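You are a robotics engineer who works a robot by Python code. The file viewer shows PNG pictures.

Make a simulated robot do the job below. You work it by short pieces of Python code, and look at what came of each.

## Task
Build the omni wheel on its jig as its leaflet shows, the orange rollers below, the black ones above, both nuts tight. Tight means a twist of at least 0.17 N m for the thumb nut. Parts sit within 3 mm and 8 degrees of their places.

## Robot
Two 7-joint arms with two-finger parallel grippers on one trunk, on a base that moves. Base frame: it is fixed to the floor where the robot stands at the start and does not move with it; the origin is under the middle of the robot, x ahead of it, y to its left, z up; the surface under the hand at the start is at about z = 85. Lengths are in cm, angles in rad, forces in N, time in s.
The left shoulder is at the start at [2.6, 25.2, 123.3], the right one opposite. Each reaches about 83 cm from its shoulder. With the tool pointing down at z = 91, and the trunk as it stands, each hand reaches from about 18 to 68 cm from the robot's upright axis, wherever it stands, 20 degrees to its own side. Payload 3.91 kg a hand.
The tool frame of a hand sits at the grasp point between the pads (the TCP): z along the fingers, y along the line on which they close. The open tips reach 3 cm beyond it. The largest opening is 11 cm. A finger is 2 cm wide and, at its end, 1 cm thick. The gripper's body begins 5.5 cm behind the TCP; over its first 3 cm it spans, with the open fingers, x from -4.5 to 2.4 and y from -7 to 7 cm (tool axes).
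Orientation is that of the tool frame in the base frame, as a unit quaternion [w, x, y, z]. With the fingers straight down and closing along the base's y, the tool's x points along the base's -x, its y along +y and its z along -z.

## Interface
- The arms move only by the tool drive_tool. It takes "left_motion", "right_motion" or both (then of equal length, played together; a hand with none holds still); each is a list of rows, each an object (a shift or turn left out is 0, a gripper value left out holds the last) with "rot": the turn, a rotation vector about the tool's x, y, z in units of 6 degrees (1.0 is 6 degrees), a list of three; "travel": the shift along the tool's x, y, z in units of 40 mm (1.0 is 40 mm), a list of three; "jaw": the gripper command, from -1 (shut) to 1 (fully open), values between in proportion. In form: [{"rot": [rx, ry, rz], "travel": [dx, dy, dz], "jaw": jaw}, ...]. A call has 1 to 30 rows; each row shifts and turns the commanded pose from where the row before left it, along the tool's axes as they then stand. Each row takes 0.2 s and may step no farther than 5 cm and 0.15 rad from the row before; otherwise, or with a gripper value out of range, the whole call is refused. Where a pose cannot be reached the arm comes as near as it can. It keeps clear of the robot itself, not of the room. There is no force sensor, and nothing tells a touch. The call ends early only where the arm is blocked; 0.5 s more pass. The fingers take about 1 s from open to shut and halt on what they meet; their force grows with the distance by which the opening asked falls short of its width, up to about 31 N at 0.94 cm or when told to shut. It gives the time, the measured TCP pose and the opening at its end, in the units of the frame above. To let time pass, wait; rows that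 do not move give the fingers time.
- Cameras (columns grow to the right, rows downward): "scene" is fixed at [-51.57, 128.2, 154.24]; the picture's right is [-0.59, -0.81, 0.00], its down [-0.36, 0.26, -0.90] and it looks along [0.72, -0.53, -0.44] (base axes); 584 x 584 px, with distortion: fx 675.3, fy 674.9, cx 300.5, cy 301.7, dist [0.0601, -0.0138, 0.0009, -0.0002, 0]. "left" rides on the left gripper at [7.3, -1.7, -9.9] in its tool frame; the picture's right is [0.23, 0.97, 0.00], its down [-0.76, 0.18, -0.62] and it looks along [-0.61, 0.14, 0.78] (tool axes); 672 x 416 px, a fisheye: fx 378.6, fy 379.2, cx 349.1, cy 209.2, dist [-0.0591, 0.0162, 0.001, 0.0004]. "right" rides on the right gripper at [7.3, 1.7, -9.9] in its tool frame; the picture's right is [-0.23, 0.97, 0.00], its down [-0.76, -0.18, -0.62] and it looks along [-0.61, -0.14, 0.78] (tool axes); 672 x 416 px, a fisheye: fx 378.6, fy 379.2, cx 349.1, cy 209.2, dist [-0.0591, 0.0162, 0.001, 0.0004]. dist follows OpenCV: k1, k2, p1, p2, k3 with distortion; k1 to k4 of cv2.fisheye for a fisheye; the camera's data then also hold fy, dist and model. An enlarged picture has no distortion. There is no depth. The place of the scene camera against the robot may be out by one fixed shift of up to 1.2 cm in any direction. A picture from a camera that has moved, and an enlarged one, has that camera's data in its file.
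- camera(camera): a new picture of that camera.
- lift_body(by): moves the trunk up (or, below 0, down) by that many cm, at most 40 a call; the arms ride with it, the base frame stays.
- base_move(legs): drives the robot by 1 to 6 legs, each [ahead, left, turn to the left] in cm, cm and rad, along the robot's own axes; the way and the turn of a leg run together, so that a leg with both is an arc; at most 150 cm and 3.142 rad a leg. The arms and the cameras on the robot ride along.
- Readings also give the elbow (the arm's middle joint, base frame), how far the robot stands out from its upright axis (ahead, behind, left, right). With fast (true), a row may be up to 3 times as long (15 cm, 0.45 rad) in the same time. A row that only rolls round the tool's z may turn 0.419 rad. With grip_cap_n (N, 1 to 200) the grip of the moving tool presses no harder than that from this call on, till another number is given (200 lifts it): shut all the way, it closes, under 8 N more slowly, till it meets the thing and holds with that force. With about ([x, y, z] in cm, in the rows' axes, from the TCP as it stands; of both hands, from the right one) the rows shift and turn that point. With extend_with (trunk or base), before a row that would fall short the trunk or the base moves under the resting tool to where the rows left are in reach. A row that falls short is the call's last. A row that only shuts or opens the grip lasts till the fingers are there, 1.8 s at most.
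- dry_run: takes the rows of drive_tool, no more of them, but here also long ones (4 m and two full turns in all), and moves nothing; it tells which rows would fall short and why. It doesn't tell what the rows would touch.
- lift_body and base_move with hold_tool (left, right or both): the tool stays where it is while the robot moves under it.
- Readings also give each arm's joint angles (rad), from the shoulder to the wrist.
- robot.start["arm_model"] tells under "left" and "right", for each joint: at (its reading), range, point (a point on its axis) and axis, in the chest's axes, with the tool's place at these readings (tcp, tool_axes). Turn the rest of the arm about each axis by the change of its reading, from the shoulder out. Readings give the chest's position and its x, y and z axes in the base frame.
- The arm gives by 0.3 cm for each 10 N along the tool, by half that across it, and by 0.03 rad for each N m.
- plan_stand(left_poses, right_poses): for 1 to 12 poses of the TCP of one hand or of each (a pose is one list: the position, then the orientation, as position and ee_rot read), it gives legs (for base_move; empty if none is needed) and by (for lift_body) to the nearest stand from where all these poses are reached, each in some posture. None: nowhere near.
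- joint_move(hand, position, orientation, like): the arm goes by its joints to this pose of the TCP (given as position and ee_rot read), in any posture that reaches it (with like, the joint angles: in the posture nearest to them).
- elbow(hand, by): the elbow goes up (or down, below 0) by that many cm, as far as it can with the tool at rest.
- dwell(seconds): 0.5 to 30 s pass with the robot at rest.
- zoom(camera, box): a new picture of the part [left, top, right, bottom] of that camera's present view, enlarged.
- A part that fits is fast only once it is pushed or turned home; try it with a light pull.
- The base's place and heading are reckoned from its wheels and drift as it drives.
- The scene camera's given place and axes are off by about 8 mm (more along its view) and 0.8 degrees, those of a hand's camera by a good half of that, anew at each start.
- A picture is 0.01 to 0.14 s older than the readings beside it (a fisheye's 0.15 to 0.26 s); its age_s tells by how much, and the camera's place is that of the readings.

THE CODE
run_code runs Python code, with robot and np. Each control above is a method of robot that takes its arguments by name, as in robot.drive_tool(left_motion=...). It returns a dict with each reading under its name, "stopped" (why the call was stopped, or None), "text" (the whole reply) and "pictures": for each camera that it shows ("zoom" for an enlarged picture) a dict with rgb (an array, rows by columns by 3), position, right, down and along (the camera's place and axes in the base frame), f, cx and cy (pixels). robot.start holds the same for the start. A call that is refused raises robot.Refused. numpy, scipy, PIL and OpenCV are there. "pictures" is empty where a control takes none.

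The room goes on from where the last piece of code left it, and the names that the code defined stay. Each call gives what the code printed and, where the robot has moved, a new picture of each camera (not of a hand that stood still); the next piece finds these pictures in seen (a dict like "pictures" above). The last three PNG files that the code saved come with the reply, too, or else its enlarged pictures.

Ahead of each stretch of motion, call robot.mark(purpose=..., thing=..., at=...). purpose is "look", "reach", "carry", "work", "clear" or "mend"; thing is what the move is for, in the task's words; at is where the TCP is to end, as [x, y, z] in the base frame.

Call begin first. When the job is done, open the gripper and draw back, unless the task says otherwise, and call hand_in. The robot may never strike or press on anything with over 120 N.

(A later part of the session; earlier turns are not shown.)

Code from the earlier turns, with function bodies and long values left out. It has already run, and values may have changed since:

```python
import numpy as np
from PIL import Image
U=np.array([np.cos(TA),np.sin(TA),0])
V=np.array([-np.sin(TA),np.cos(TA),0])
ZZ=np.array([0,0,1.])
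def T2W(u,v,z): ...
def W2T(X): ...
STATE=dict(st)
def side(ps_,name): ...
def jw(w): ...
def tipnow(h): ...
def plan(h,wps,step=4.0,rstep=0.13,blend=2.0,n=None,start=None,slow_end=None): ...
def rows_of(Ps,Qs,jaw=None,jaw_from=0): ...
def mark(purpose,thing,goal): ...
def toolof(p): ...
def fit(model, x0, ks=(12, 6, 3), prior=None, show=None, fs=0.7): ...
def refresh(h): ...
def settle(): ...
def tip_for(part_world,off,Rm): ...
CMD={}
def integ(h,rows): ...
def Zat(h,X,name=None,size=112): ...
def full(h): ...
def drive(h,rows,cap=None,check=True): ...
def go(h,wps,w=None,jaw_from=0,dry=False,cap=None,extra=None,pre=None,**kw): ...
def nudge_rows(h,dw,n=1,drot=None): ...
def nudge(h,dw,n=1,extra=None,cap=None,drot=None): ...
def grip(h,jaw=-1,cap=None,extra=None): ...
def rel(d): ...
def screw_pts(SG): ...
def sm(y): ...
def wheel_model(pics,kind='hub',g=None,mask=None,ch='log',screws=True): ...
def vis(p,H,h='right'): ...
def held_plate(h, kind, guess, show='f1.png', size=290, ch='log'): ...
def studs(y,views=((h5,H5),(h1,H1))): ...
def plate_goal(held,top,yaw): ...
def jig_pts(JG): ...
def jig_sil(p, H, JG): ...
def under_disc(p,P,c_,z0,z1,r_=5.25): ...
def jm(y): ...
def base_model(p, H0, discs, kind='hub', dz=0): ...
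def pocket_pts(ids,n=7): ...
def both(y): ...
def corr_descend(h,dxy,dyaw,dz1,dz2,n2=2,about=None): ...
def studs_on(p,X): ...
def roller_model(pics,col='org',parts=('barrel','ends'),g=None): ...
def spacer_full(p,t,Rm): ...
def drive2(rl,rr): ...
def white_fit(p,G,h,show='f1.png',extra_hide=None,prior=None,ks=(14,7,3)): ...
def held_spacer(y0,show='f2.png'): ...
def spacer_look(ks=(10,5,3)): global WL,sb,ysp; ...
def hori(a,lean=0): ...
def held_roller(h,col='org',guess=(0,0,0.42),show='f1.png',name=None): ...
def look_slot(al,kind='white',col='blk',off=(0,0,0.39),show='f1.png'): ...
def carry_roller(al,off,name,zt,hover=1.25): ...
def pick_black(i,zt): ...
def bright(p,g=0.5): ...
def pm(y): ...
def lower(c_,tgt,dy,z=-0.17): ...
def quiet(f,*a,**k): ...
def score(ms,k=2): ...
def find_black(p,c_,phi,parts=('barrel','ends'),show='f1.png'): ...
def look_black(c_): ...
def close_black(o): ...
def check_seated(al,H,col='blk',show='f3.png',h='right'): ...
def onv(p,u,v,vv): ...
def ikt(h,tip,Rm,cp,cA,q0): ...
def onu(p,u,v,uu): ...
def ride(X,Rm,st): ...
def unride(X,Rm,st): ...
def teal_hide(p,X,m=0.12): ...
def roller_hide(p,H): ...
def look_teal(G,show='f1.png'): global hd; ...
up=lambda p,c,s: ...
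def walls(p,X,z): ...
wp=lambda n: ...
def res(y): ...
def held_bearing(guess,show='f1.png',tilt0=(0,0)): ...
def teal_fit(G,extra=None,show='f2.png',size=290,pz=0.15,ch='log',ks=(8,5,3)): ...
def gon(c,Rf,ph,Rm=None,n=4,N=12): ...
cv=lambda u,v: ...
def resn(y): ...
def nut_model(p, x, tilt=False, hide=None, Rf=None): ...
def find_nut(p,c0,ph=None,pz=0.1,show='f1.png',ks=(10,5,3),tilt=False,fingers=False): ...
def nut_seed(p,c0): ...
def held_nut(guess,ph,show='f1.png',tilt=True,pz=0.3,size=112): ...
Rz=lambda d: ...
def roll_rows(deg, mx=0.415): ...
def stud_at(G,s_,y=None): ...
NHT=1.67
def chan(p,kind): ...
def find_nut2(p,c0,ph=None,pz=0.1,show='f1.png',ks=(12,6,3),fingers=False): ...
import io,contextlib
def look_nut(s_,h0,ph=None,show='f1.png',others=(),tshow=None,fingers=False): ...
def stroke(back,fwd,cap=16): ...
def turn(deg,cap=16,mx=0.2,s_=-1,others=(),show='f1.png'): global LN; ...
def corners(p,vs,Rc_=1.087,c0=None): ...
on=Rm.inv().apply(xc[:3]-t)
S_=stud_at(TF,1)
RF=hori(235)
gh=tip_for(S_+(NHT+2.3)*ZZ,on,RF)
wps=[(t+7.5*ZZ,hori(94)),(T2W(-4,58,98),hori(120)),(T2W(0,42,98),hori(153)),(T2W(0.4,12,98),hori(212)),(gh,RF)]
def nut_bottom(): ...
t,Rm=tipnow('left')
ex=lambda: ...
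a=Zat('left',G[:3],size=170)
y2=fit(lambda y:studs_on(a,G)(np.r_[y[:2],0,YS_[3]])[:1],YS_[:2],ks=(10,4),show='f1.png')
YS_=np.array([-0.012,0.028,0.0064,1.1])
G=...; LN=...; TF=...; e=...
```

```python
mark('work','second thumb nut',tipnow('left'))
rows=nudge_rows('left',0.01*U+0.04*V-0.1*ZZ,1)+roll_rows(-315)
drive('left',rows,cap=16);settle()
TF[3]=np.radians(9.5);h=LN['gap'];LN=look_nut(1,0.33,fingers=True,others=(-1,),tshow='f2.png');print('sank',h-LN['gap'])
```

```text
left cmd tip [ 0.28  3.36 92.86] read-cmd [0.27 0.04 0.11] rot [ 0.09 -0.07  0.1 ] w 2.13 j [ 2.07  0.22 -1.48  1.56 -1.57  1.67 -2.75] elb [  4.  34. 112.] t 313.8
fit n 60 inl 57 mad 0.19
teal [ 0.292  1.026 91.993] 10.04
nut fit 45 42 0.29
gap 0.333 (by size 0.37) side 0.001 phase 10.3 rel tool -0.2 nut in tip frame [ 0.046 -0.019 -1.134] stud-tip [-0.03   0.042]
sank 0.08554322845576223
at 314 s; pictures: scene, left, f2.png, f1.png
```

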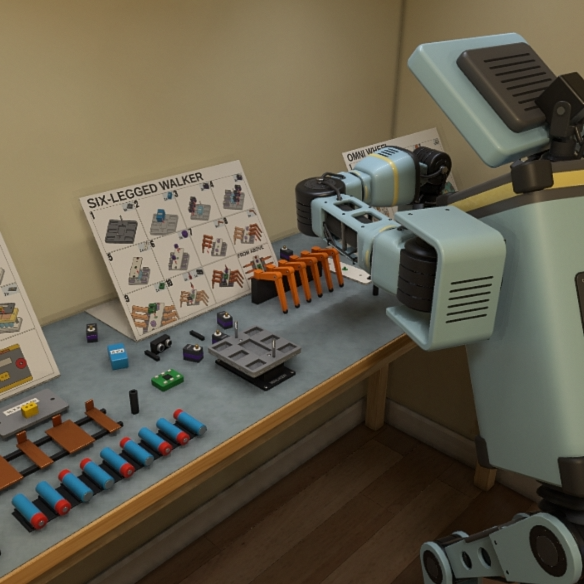

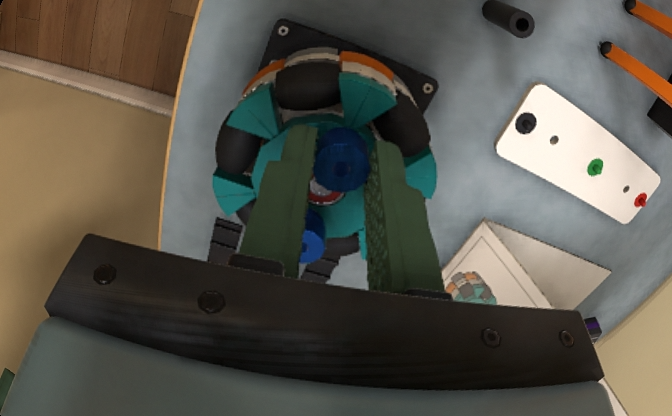

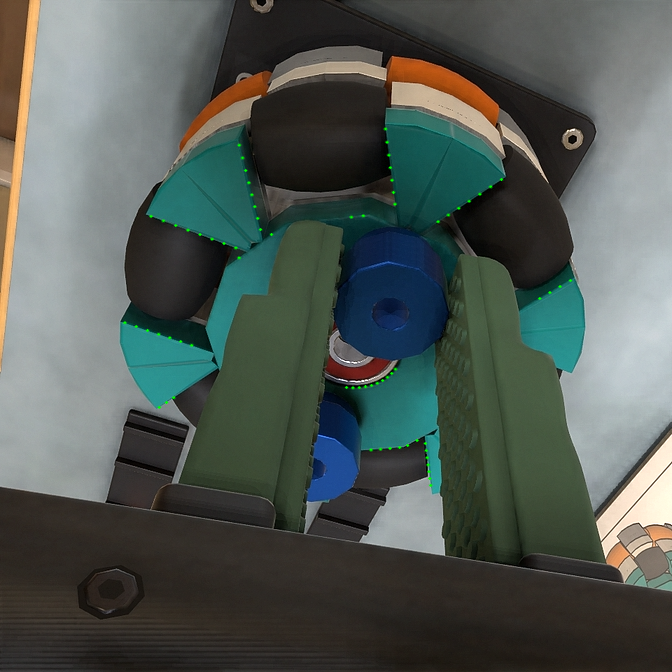

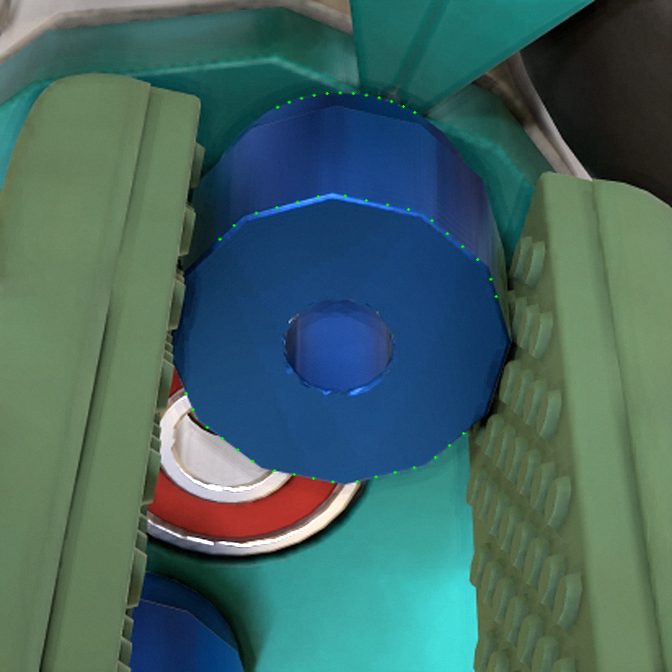

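```python
h=LN['gap']
r1=[{'jaw':jw(3.1)}]+roll_rows(308)
save=CMD['left'];integ('left',r1);r2=nudge_rows('left',-0.25*ZZ,1);CMD['left']=save
r2[0]['jaw']=-1.0
mark('work','second thumb nut',(tipnow('left')[0]-0.25*ZZ,tipnow('left')[1]))
drive('left',r1+r2+[{'jaw':-1.0}]+roll_rows(-308),cap=16);settle()
TF[3]=np.radians(9.9)
LN=look_nut(1,h-0.085,fingers=True,others=(-1,),tshow='f2.png');print('sank',round(h-LN['gap'],3));h=LN['gap']
```

```text
left cmd tip [ 0.28  3.36 92.61] read-cmd [ 0.28 -0.13  0.05] rot [-0.25  0.04  0.  ] w 2.06 j [ 2.07  0.22 -1.48  1.56 -1.57  1.66 -2.75] elb [  4.  34. 112.] t 320.8
fit n 61 inl 55 mad 0.17
teal [ 0.3    1.036 92.053] 10.3
nut fit 45 43 0.23
gap 0.255 (by size 0.33) side 0.011 phase 27.8 rel tool -12.2 nut in tip frame [ 0.052 -0.014 -1.366] stud-tip [-0.033  0.051]
sank 0.078
at 321 s; pictures: scene, left, f2.png, f1.png
```

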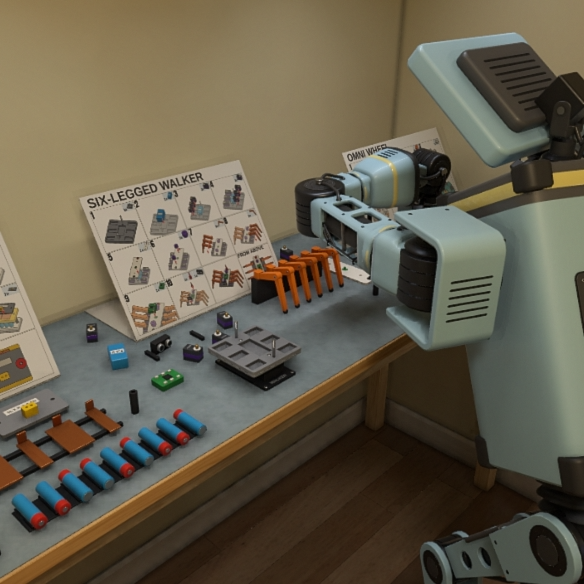

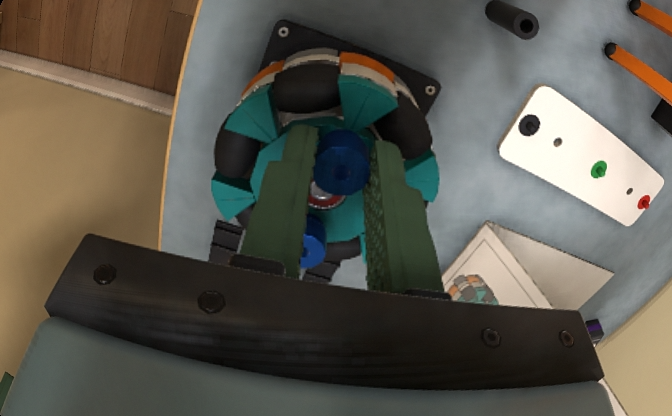

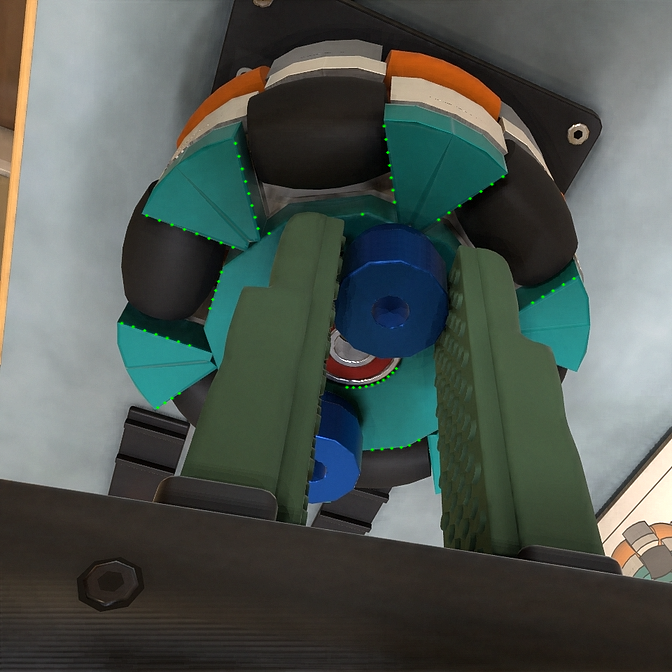

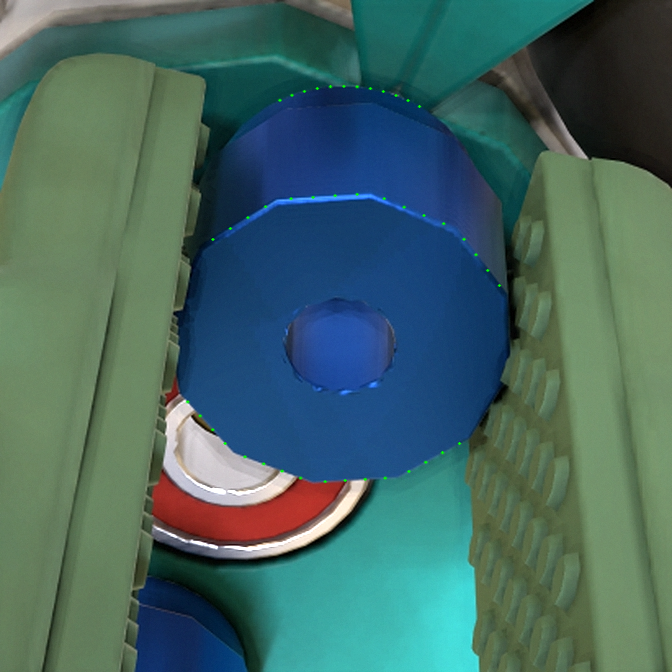

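```python
def stroke(back,fwd,cap=16):
    rows=[{'jaw':jw(3.1)}]+roll_rows(back)+[{'jaw':-1.0}]+roll_rows(-fwd)
    mark('work','second thumb nut',tipnow('left'));drive('left',rows,cap=cap);settle()
for i in range(2):
    stroke(320,320)
    LN=look_nut(1,max(h-0.085,0),fingers=True,others=(-1,),show='f1.png');print('sank',round(h-LN['gap'],3));h=LN['gap']
    if h<0.1: break
```

```text
left cmd tip [ 0.28  3.36 92.61] read-cmd [ 0.27 -0.11  0.05] rot [-0.09  0.07  0.16] w 2.0 j [ 2.06  0.22 -1.48  1.56 -1.58  1.66 -2.75] elb [  4.  34. 112.] t 329.4
fit n 65 inl 58 mad 0.16
teal [ 0.302  0.986 92.051] 10.13
nut fit 45 43 0.27
gap 0.166 (by size 0.25) side 0.011 phase 5.4 rel tool -4.8 nut in tip frame [ 0.006 -0.013 -1.275] stud-tip [-0.024  0.001]
sank 0.089
left cmd tip [ 0.28  3.36 92.61] read-cmd [ 0.29 -0.09  0.1 ] rot [0.13 0.19 0.16] w 2.0 j [ 2.07  0.22 -1.49  1.56 -1.56  1.66 -2.75] elb [  4.  34. 112.] t 337.6
fit n 64 inl 58 mad 0.19
teal [ 0.288  0.981 92.02 ] 9.8
nut fit 46 44 0.29
gap 0.081 (by size 0.13) side 0.009 phase 16.7 rel tool 6.1 nut in tip frame [ 0.005 -0.016 -1.159] stud-tip [-0.024 -0.004]
sank 0.086
at 338 s; pictures: scene, f1.png
```

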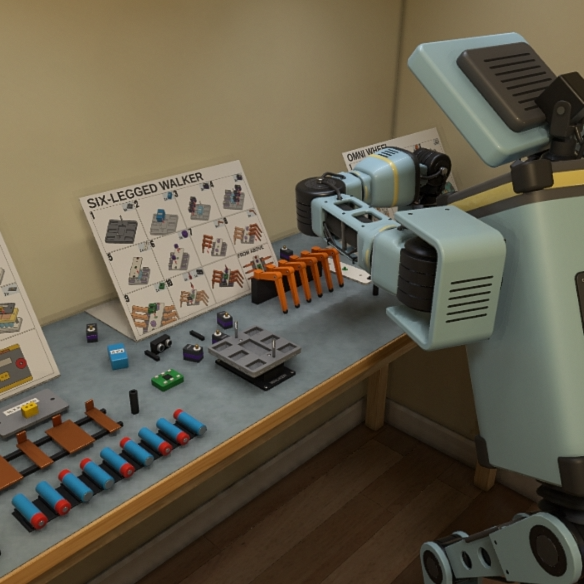

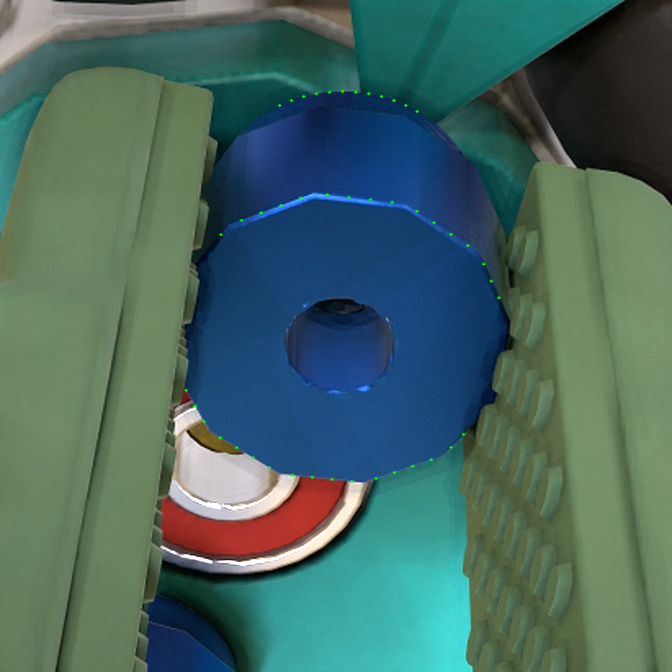

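```python
prev=LN;stroke(322,250)
LN=look_nut(1,0.01,fingers=True,others=(-1,),tshow='f2.png');print('followed',(prev['ph']-250)%30)
def twist(L):
    t,Rm=tipnow('left');return np.degrees((L['a']['tool'][1]*Rm.inv()).as_rotvec()[2])-np.degrees(L['G'][3])
print('twist',twist(LN),'prev',twist(prev) if 0 else '')
```

```text
left cmd tip [ 0.28  3.36 92.61] read-cmd [ 0.25 -0.11  0.25] rot [-0.11 -0.12  0.16] w 2.12 j [ 2.06  0.22 -1.48  1.56 -1.58  1.66 -1.49] elb [  4.  34. 112.] t 345.8
fit n 95 inl 91 mad 0.21
teal [ 0.264  0.973 91.989] 9.59
nut fit 46 45 0.27
gap 0.022 (by size 0.02) side 0.002 phase 4.5 rel tool 11.6 nut in tip frame [ 0.031 -0.021 -1.069] stud-tip [-0.039 -0.012]
followed 6.7304621959397934
twist -9.441661472636731 prev
at 346 s; pictures: scene, left, f2.png, f1.png
```

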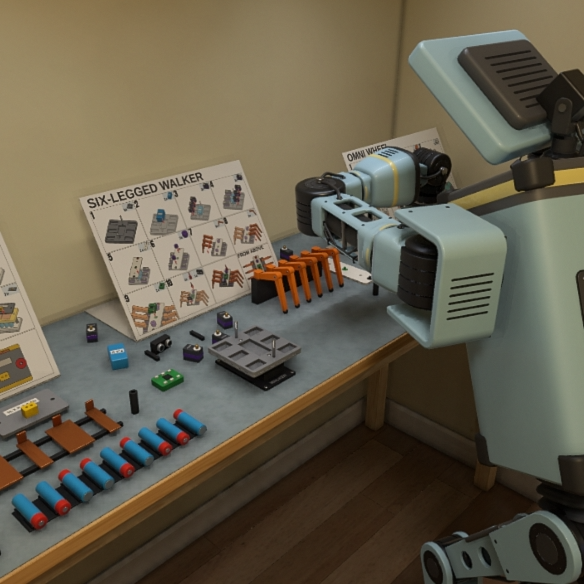

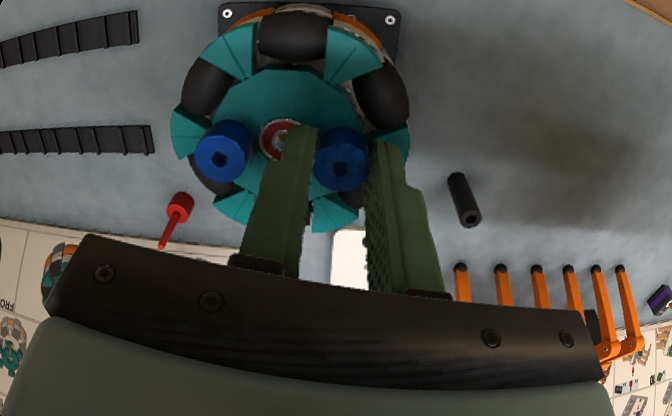

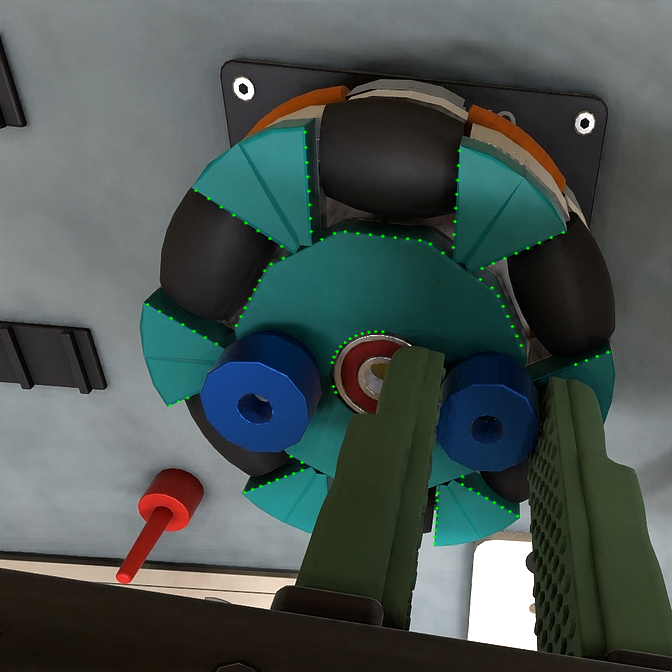

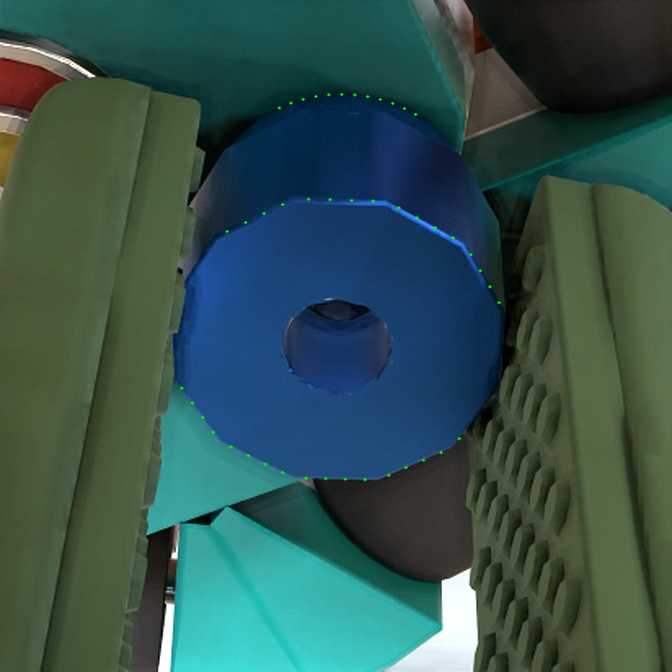

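```python
def turn2(deg,mx=0.12,pre=()):
    global LN
    prev=LN;mark('work','second thumb nut',tipnow('left'));drive('left',list(pre)+roll_rows(-deg,mx),cap=200);settle()
    LN=look_nut(1,0.0,fingers=True,others=(-1,));LN['twist']=twist(LN)
    print('phase %.1f; followed would be %.1f, stuck %.1f; twist %.2f'%(LN['ph'],(prev['ph']-deg)%30,prev['ph'],LN['twist']),STATE['left_joint angles'][6])
turn2(25,pre=[{'jaw':-1.0}])
```

```text
left cmd tip [ 0.28  3.36 92.61] read-cmd [ 0.29 -0.13  0.2 ] rot [-0.13 -0.09  0.16] w 1.96 j [ 2.06  0.22 -1.48  1.56 -1.58  1.66 -1.93] elb [  4.  34. 112.] t 347.6
fit n 91 inl 90 mad 0.25
teal [ 0.23   1.001 92.009] 9.53
nut fit 47 45 0.19
gap 0.034 (by size 0.03) side 0.002 phase 4.7 rel tool 7.0 nut in tip frame [ 0.067 -0.023 -1.102] stud-tip [-0.071  0.016]
phase 4.7; followed would be 9.5, stuck 4.5; twist -9.60 -1.932
at 348 s; pictures: scene, left, f1.png
```

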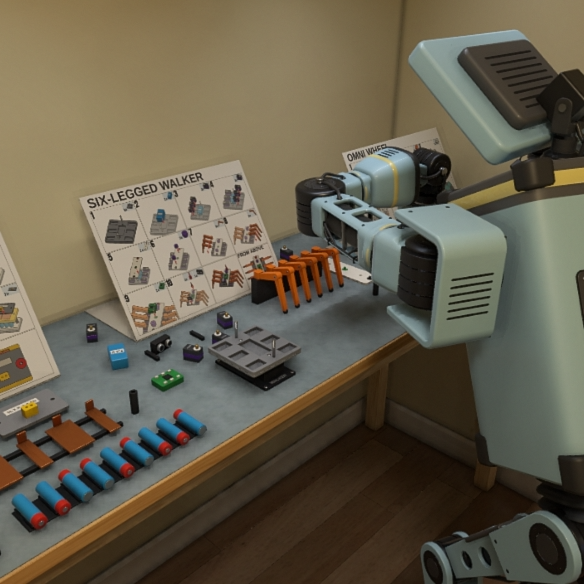

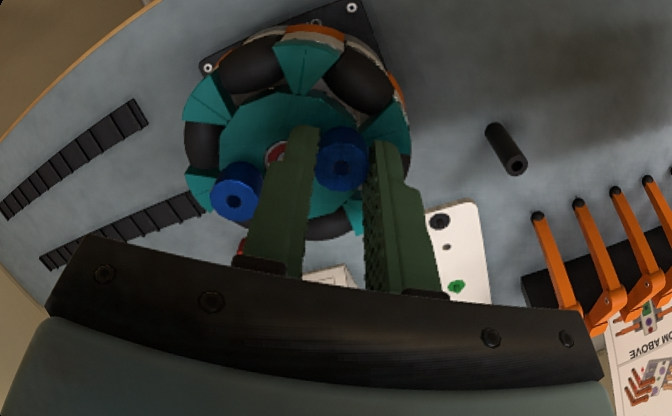

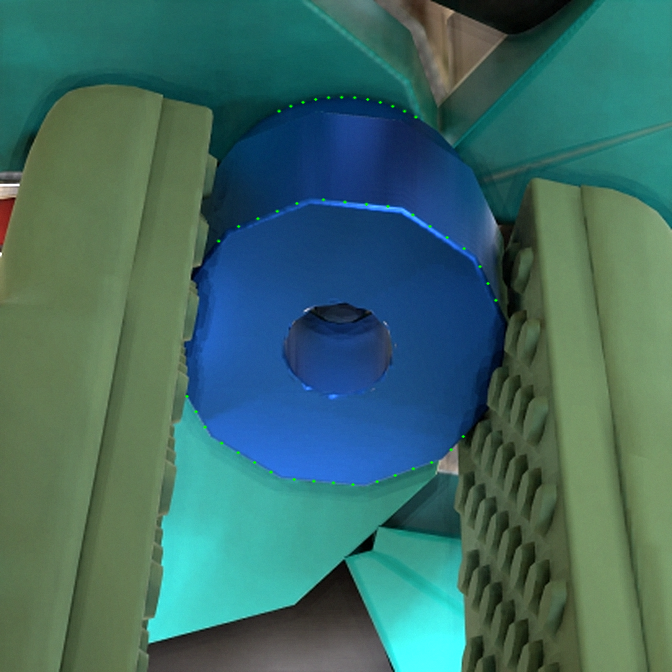

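```python
turn2(14,mx=0.09)
```

```text
left cmd tip [ 0.28  3.36 92.61] read-cmd [ 0.29 -0.14  0.2 ] rot [-0.11  0.04  0.42] w 1.96 j [ 2.05  0.22 -1.48  1.56 -1.58  1.66 -2.17] elb [  4.  34. 112.] t 349.0
fit n 94 inl 89 mad 0.24
teal [ 0.231  1.021 92.005] 9.5
nut fit 44 43 0.26
gap 0.031 (by size 0.05) side 0.004 phase 24.3 rel tool 10.2 nut in tip frame [ 0.071 -0.019 -1.095] stud-tip [-0.068  0.037]
phase 24.3; followed would be 20.7, stuck 4.7; twist -9.20 -2.173
at 349 s; pictures: scene, left, f1.png
```

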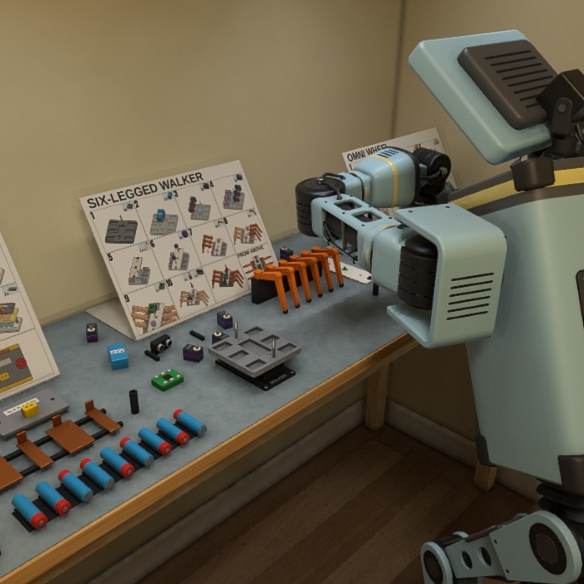

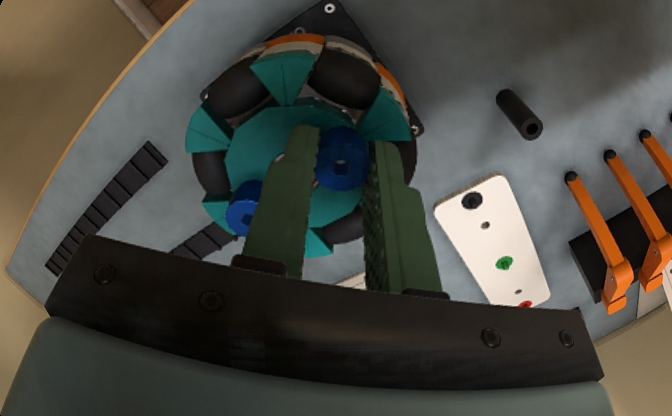

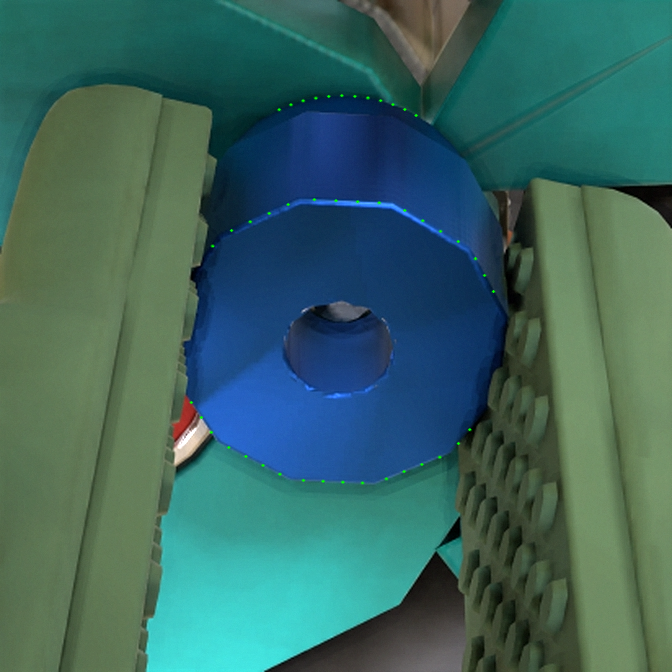

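```python
turn2(8,mx=0.07)
```

```text
left cmd tip [ 0.28  3.36 92.61] read-cmd [ 0.32 -0.1   0.17] rot [-0.21  0.09  0.49] w 2.02 j [ 2.05  0.22 -1.48  1.56 -1.58  1.66 -2.31] elb [  4.  34. 112.] t 350.2
fit n 97 inl 95 mad 0.29
teal [ 0.223  1.048 92.001] 9.42
nut fit 45 43 0.23
gap 0.043 (by size 0.07) side 0.003 phase 20.0 rel tool 13.9 nut in tip frame [ 0.093 -0.019 -1.102] stud-tip [-0.073  0.063]
phase 20.0; followed would be 16.3, stuck 24.3; twist -9.24 -2.313
at 351 s; pictures: scene, left, f1.png
```

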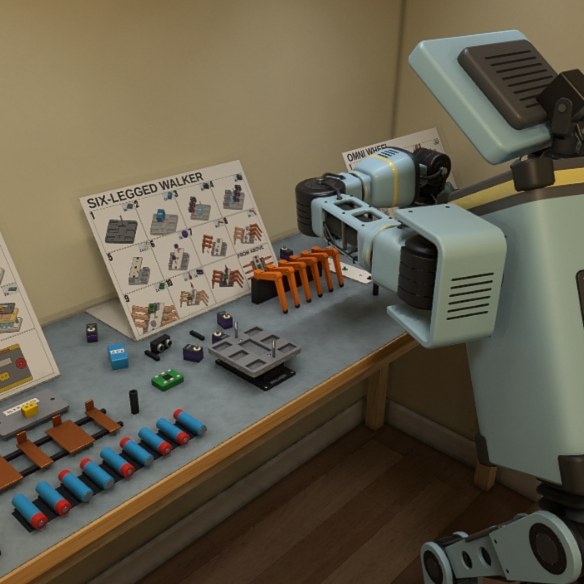

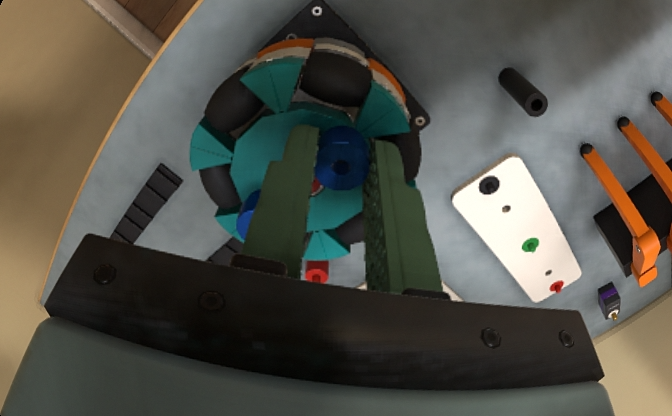

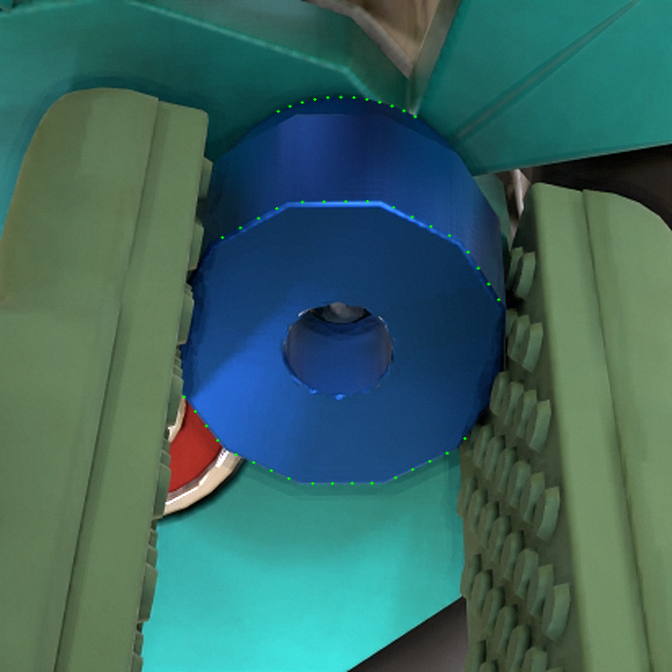

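```python
def cam_yaw(n=3):
    out=[]
    for sz in (290,260,320)[:n]:
        with contextlib.redirect_stdout(io.StringIO()):
            G=teal_fit(TF,[(stud_at(TF,s_),TF[2],TF[2]+1.7,1.2) for s_ in(1,-1)],pz=0.08,show=None,size=sz,ks=(10,5,3))
        p=full('left');out.append(np.degrees((p['tool'][1]*tipnow('left')[1].inv()).as_rotvec()[2])-np.degrees(G[3]))
    return np.array(out)
TF=LN['G'].copy();twL=cam_yaw();fl=full('left');jL=STATE['left_joint angles'][6]
mark('clear','second thumb nut',tipnow('left'))
grip('left',jw(3.4),cap=16);settle()
twU=cam_yaw();print(twL.round(2),twU.round(2),'torque',np.radians(twL.mean()-twU.mean())/0.03,jL,STATE['left_joint angles'][6])
LN=look_nut(1,0.0,others=(-1,),tshow='f2.png')
```

```text
Traceback (most recent call last):
  File "code192", line 8, in <module>
    TF=LN['G'].copy();twL=cam_yaw();fl=full('left');jL=STATE['left_joint angles'][6]
                          ~~~~~~~^^
  File "code192", line 6, in cam_yaw
    p=full('left');out.append(np.degrees((p['tool'][1]*tipnow('left')[1].inv()).as_rotvec()[2])-np.degrees(G[3]))
                                          ~^^^^^^^^
KeyError: 'tool'
at 351 s; pictures: 1223_zoom.png
```

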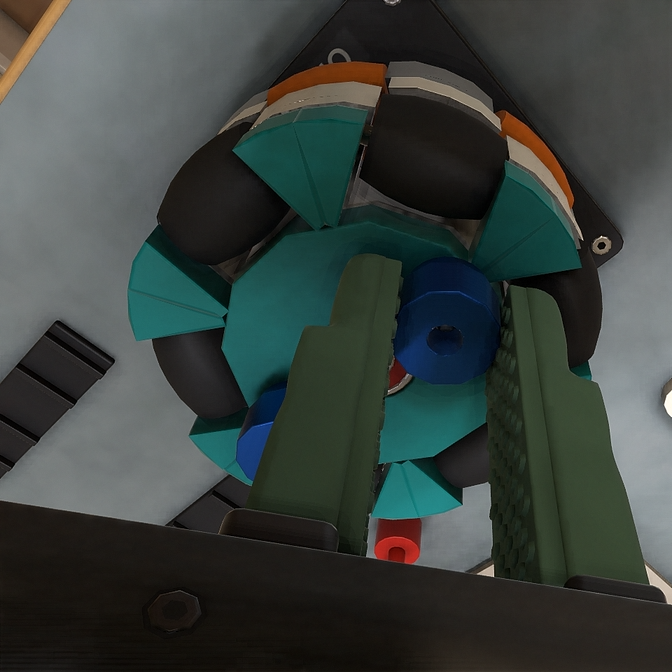

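```python
def cam_yaw(n=3):
    out=[]
    for sz in (290,260,320)[:n]:
        with contextlib.redirect_stdout(io.StringIO()):
            G=teal_fit(TF,[(stud_at(TF,s_),TF[2],TF[2]+1.7,1.2) for s_ in(1,-1)],pz=0.08,show=None,size=sz,ks=(10,5,3))
        Rt=toolof(refresh('left'))[1];out.append(np.degrees((Rt*tipnow('left')[1].inv()).as_rotvec()[2])-np.degrees(G[3]))
    return np.array(out)
twL=cam_yaw();fl=full('left');jL=STATE['left_joint angles'][6]
mark('clear','second thumb nut',tipnow('left'))
grip('left',jw(3.4),cap=16);settle()
twU=cam_yaw();fu=full('left');print(twL.round(2),twU.round(2),'torque',np.radians(twL.mean()-twU.mean())/0.03,jL,STATE['left_joint angles'][6])
LN=look_nut(1,0.0,others=(-1,),tshow='f2.png')
```

```text
left cmd tip [ 0.28  3.36 92.61] read-cmd [ 0.33 -0.1   0.17] rot [-0.15 -0.06  0.08] w 3.4 j [ 2.05  0.22 -1.48  1.56 -1.58  1.66 -2.32] elb [  4.  34. 112.] t 351.2
[-9.2  -9.21 -9.19] [-9.64 -9.63 -9.62] torque 0.2513801414301839 -2.313 -2.318
fit n 109 inl 99 mad 0.23
teal [ 0.231  1.04  91.997] 9.52
nut fit 55 50 0.22
gap 0.031 (by size 0.07) side 0.010 phase 20.0 rel tool 14.3 nut in tip frame [ 0.083 -0.015 -1.086] stud-tip [-0.069  0.055]
at 352 s; pictures: scene, left, f2.png, f1.png
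```

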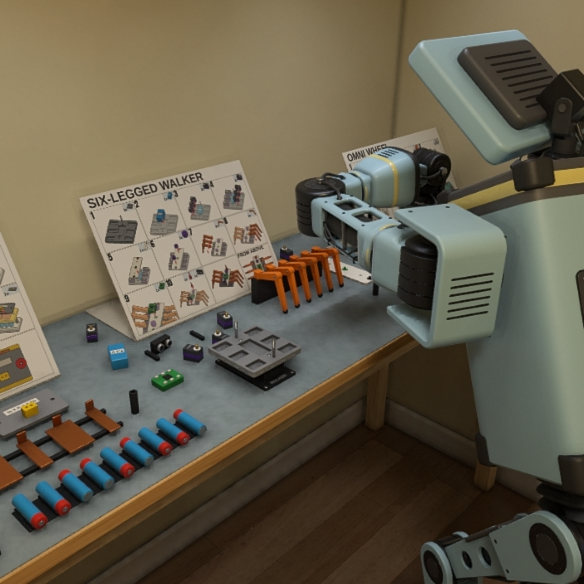

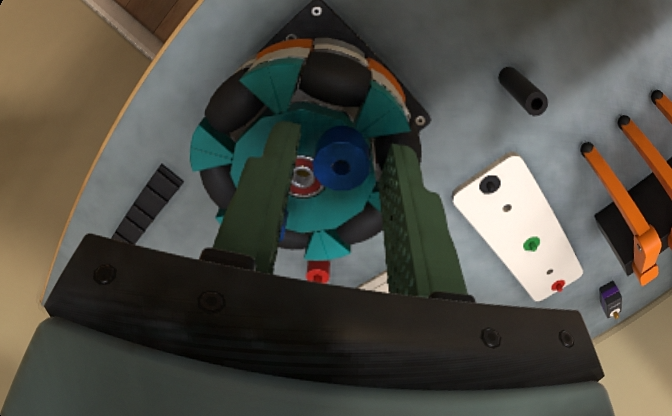

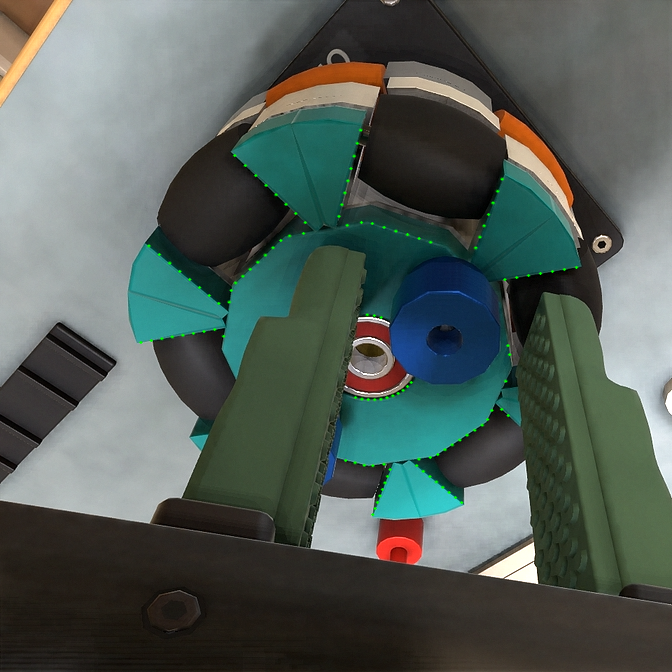

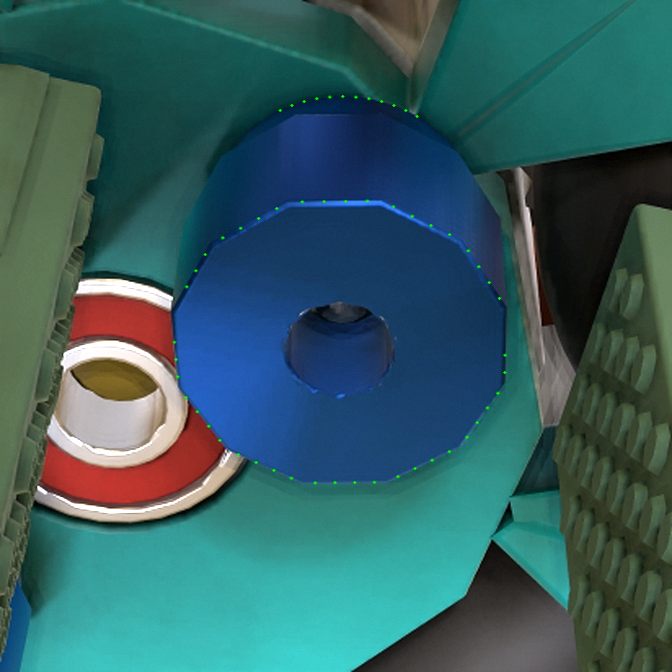

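```python
PH2=LN['ph'];TF=LN['G'].copy();t,Rm=tipnow('left');S_=stud_at(TF,-1);RC_=hori(-48);g=np.r_[S_[:2],TF[2]+0.48]
wps=[(t+2.6*ZZ,Rm),(g+2.7*ZZ,RC_),(g,RC_)]
Ps,Qs=plan('left',wps,blend=1.0,step=1.6);print([W2T(P_+Q_.apply([0,0,3])).round(1).tolist() for P_,Q_ in zip(Ps,Qs)],TF[2])
print(robot.dry_run(left_motion=rows_of(Ps,Qs))['text'])
```

```text
[[0.3, 3.4, 92.6], [0.3, 3.4, 93.7], [0.3, 3.1, 95.0], [0.3, 1.7, 95.2], [0.2, 0.3, 95.2], [0.2, -1.0, 94.9], [0.2, -1.3, 93.6], [0.2, -1.3, 92.5]] 91.99694185043927
every row is in reach
at 352 s; pictures: scene
```

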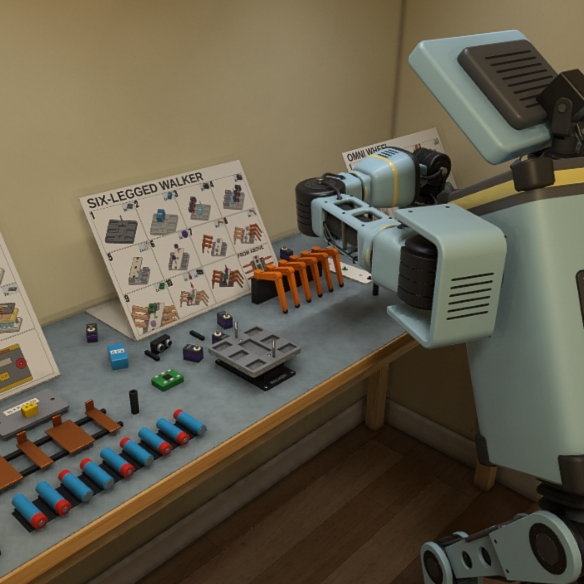

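```python
mark('reach','first thumb nut',(g,RC_))
drive('left',rows_of(Ps,Qs));settle()
LN=look_nut(-1,0.0,others=(1,),tshow='f2.png');TF=LN['G'].copy()
tw0=cam_yaw();print(tw0)
```

```text
left cmd tip [ 0.23 -1.28 92.48] read-cmd [ 0.21 -0.01  0.13] rot [ 0.07  0.22 -0.03] w 3.4 j [ 2.06  0.07 -1.49  1.35 -1.59  1.65 -2.26] elb [  2.  29. 112.] t 353.5
fit n 123 inl 107 mad 0.37
teal [ 0.269  0.943 91.968] 9.52
nut fit 57 54 0.36
gap 0.038 (by size 0.10) side 0.013 phase 5.1 rel tool -7.5 nut in tip frame [-0.091 -0.028 -1.199] stud-tip [ 0.038 -0.096]
[-9.755 -9.766 -9.75 ]
at 354 s; pictures: scene, left, f2.png, f1.png
```

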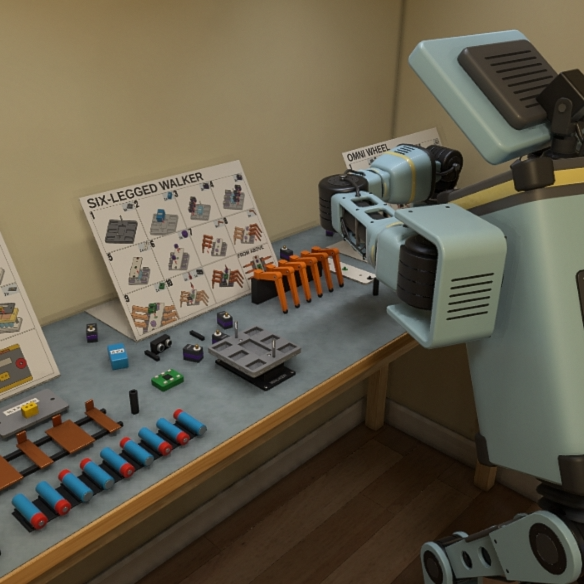

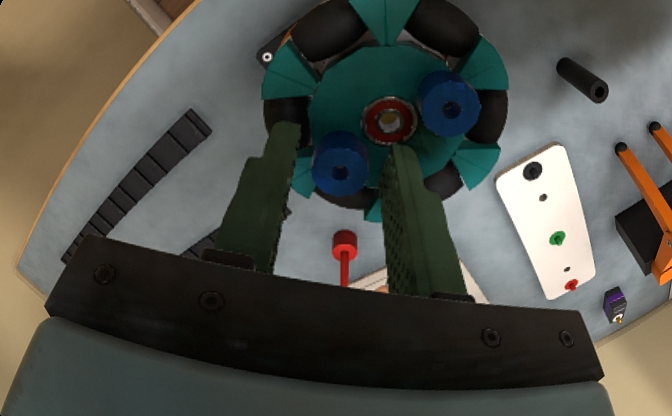

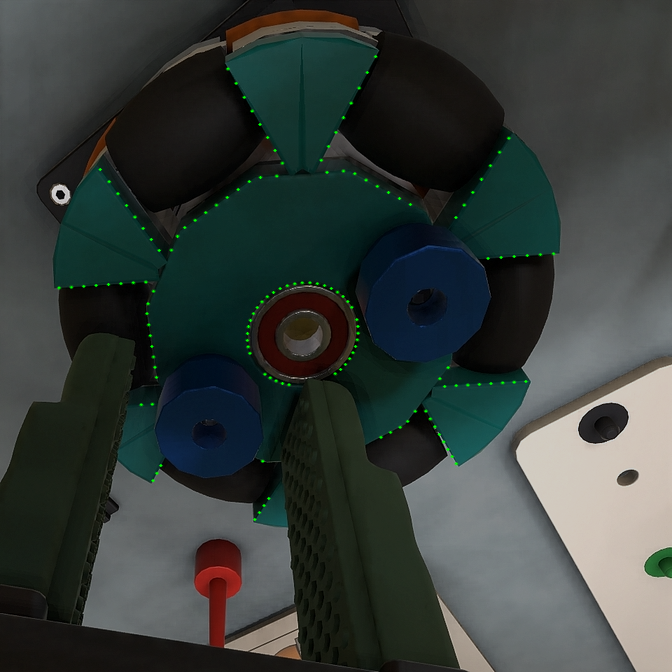

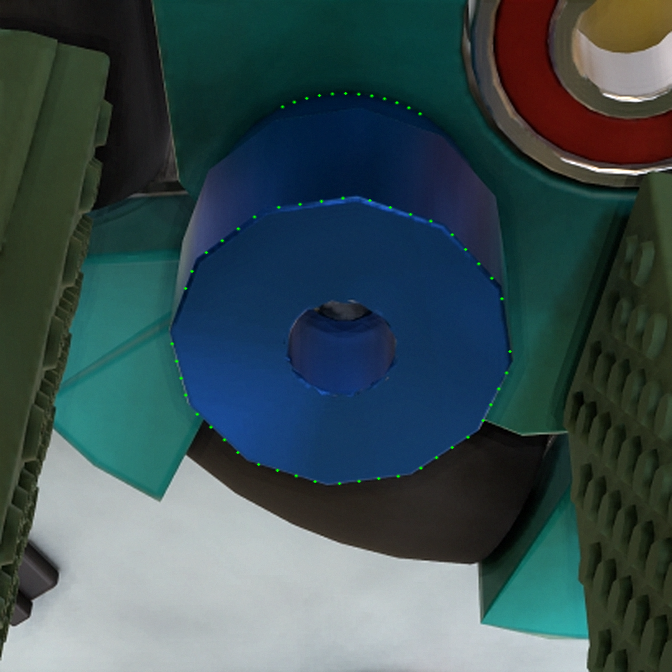

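```python
t,Rm=tipnow('left');rows=nudge_rows('left',np.r_[0.8*(LN['S']-t)[:2],0],1);rows[0]['jaw']=-1.0
mark('work','first thumb nut',tipnow('left'))
drive('left',rows+[{'jaw':-1.0}]+roll_rows(-6,0.06),cap=200);settle()
twL=cam_yaw();L2=look_nut(-1,0.0,others=(1,),fingers=True)
print('nut moved',(LN['ph']-L2['ph']+15)%30-15,'torque',np.radians(twL.mean()-tw0.mean())/0.03)
```

```text
left cmd tip [ 0.26 -1.36 92.48] read-cmd [0.22 0.01 0.13] rot [ 0.   -0.    0.57] w 1.93 j [ 2.06  0.07 -1.49  1.35 -1.59  1.65 -2.35] elb [  2.  29. 112.] t 355.7
fit n 112 inl 99 mad 0.26
teal [ 0.263  0.915 91.966] 9.45
nut fit 46 44 0.28
gap 0.039 (by size 0.08) side 0.012 phase 1.8 rel tool -5.6 nut in tip frame [-0.038 -0.016 -1.198] stud-tip [-0.001 -0.047]
nut moved 3.314618697810225 torque 0.45052348956039595
at 356 s; pictures: scene, left, f1.png
```

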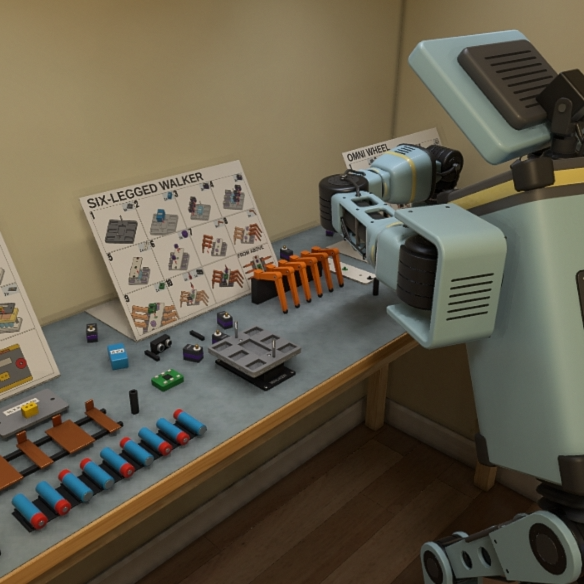

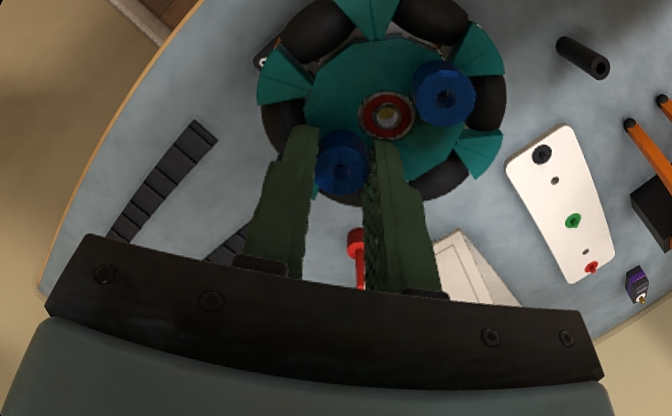

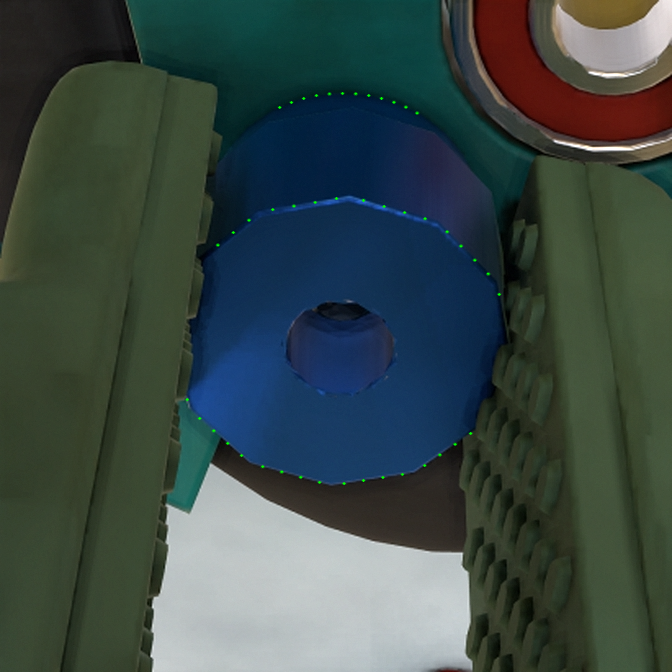

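```python
t,Rm=tipnow('left');g=(T2W(-4,7,104),Rm)
mark('clear','thumb nuts',g)
grip('left',jw(3.4),cap=16)
Ps,Qs=plan('left',[(t+5.5*ZZ,Rm),g],blend=2.0);rl=rows_of(Ps,Qs,1.0,3)
rr=[{'travel':[0,0,0]} for i in range(len(rl))];rr[3]={'travel':[0,0,0],'jaw':1.0}
drive2(rl,rr);settle()
a=Zat('left',TF[:3],'Lend',size=200);b=Zat('right',TF[:3]-1.5*ZZ,'Rend',size=170);side([bright(a,0.6),bright(b,0.6)],'a1.png')
G=teal_fit(TF,[(stud_at(TF,s_),TF[2],TF[2]+1.7,1.2) for s_ in(1,-1)],pz=0.3,show=None,size=230,ks=(14,6,3))
for s_ in(1,-1):
    c0=np.r_[stud_at(G,s_)[:2],G[2]+NHT];z_=Zat('left',c0,size=90);x=find_nut2(z_,c0,show=None);print('nut',s_,'top over teal',round(x[2]-G[2],2),'phase',round(np.degrees(x[3]-G[3])%30,1))
print(PH2,L2['ph'])
```

```text
left cmd tip [ 0.26 -1.36 92.48] read-cmd [ 0.27 -0.04  0.07] rot [ 0.11 -0.04 -0.05] w 3.35 j [ 2.06  0.07 -1.49  1.35 -1.59  1.65 -2.36] elb [  2.  29. 112.] t 356.8
left cmd tip [ -4.   7. 104.] read-cmd [ 0.12  0.17 -0.1 ] rot [ 0.04  0.11 -0.05] w 11.0 j [ 2.31  0.28 -1.42  1.71 -1.31  1.75 -2.16] elb [  3.  36. 120.] t 358.9
right cmd tip [-16.61 -13.79 101.36] read-cmd [-0.03  0.01  0.11] rot [ 0.2   0.15 -0.18] w 11.01 j [ 2.46  0.92 -1.64  2.11 -1.24  1.65 -0.87] elb [-41. -33. 120.] t 358.9
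fit n 152 inl 136 mad 0.23
teal [ 0.269  0.938 92.23 ] 9.58
nut fit 59 59 0.24
nut 1 top over teal 1.71 phase 19.9
nut fit 59 58 0.22
nut -1 top over teal 1.73 phase 1.6
20.040745786262313 1.8121411005111552
at 359 s; pictures: scene, right, left, a1.png
```

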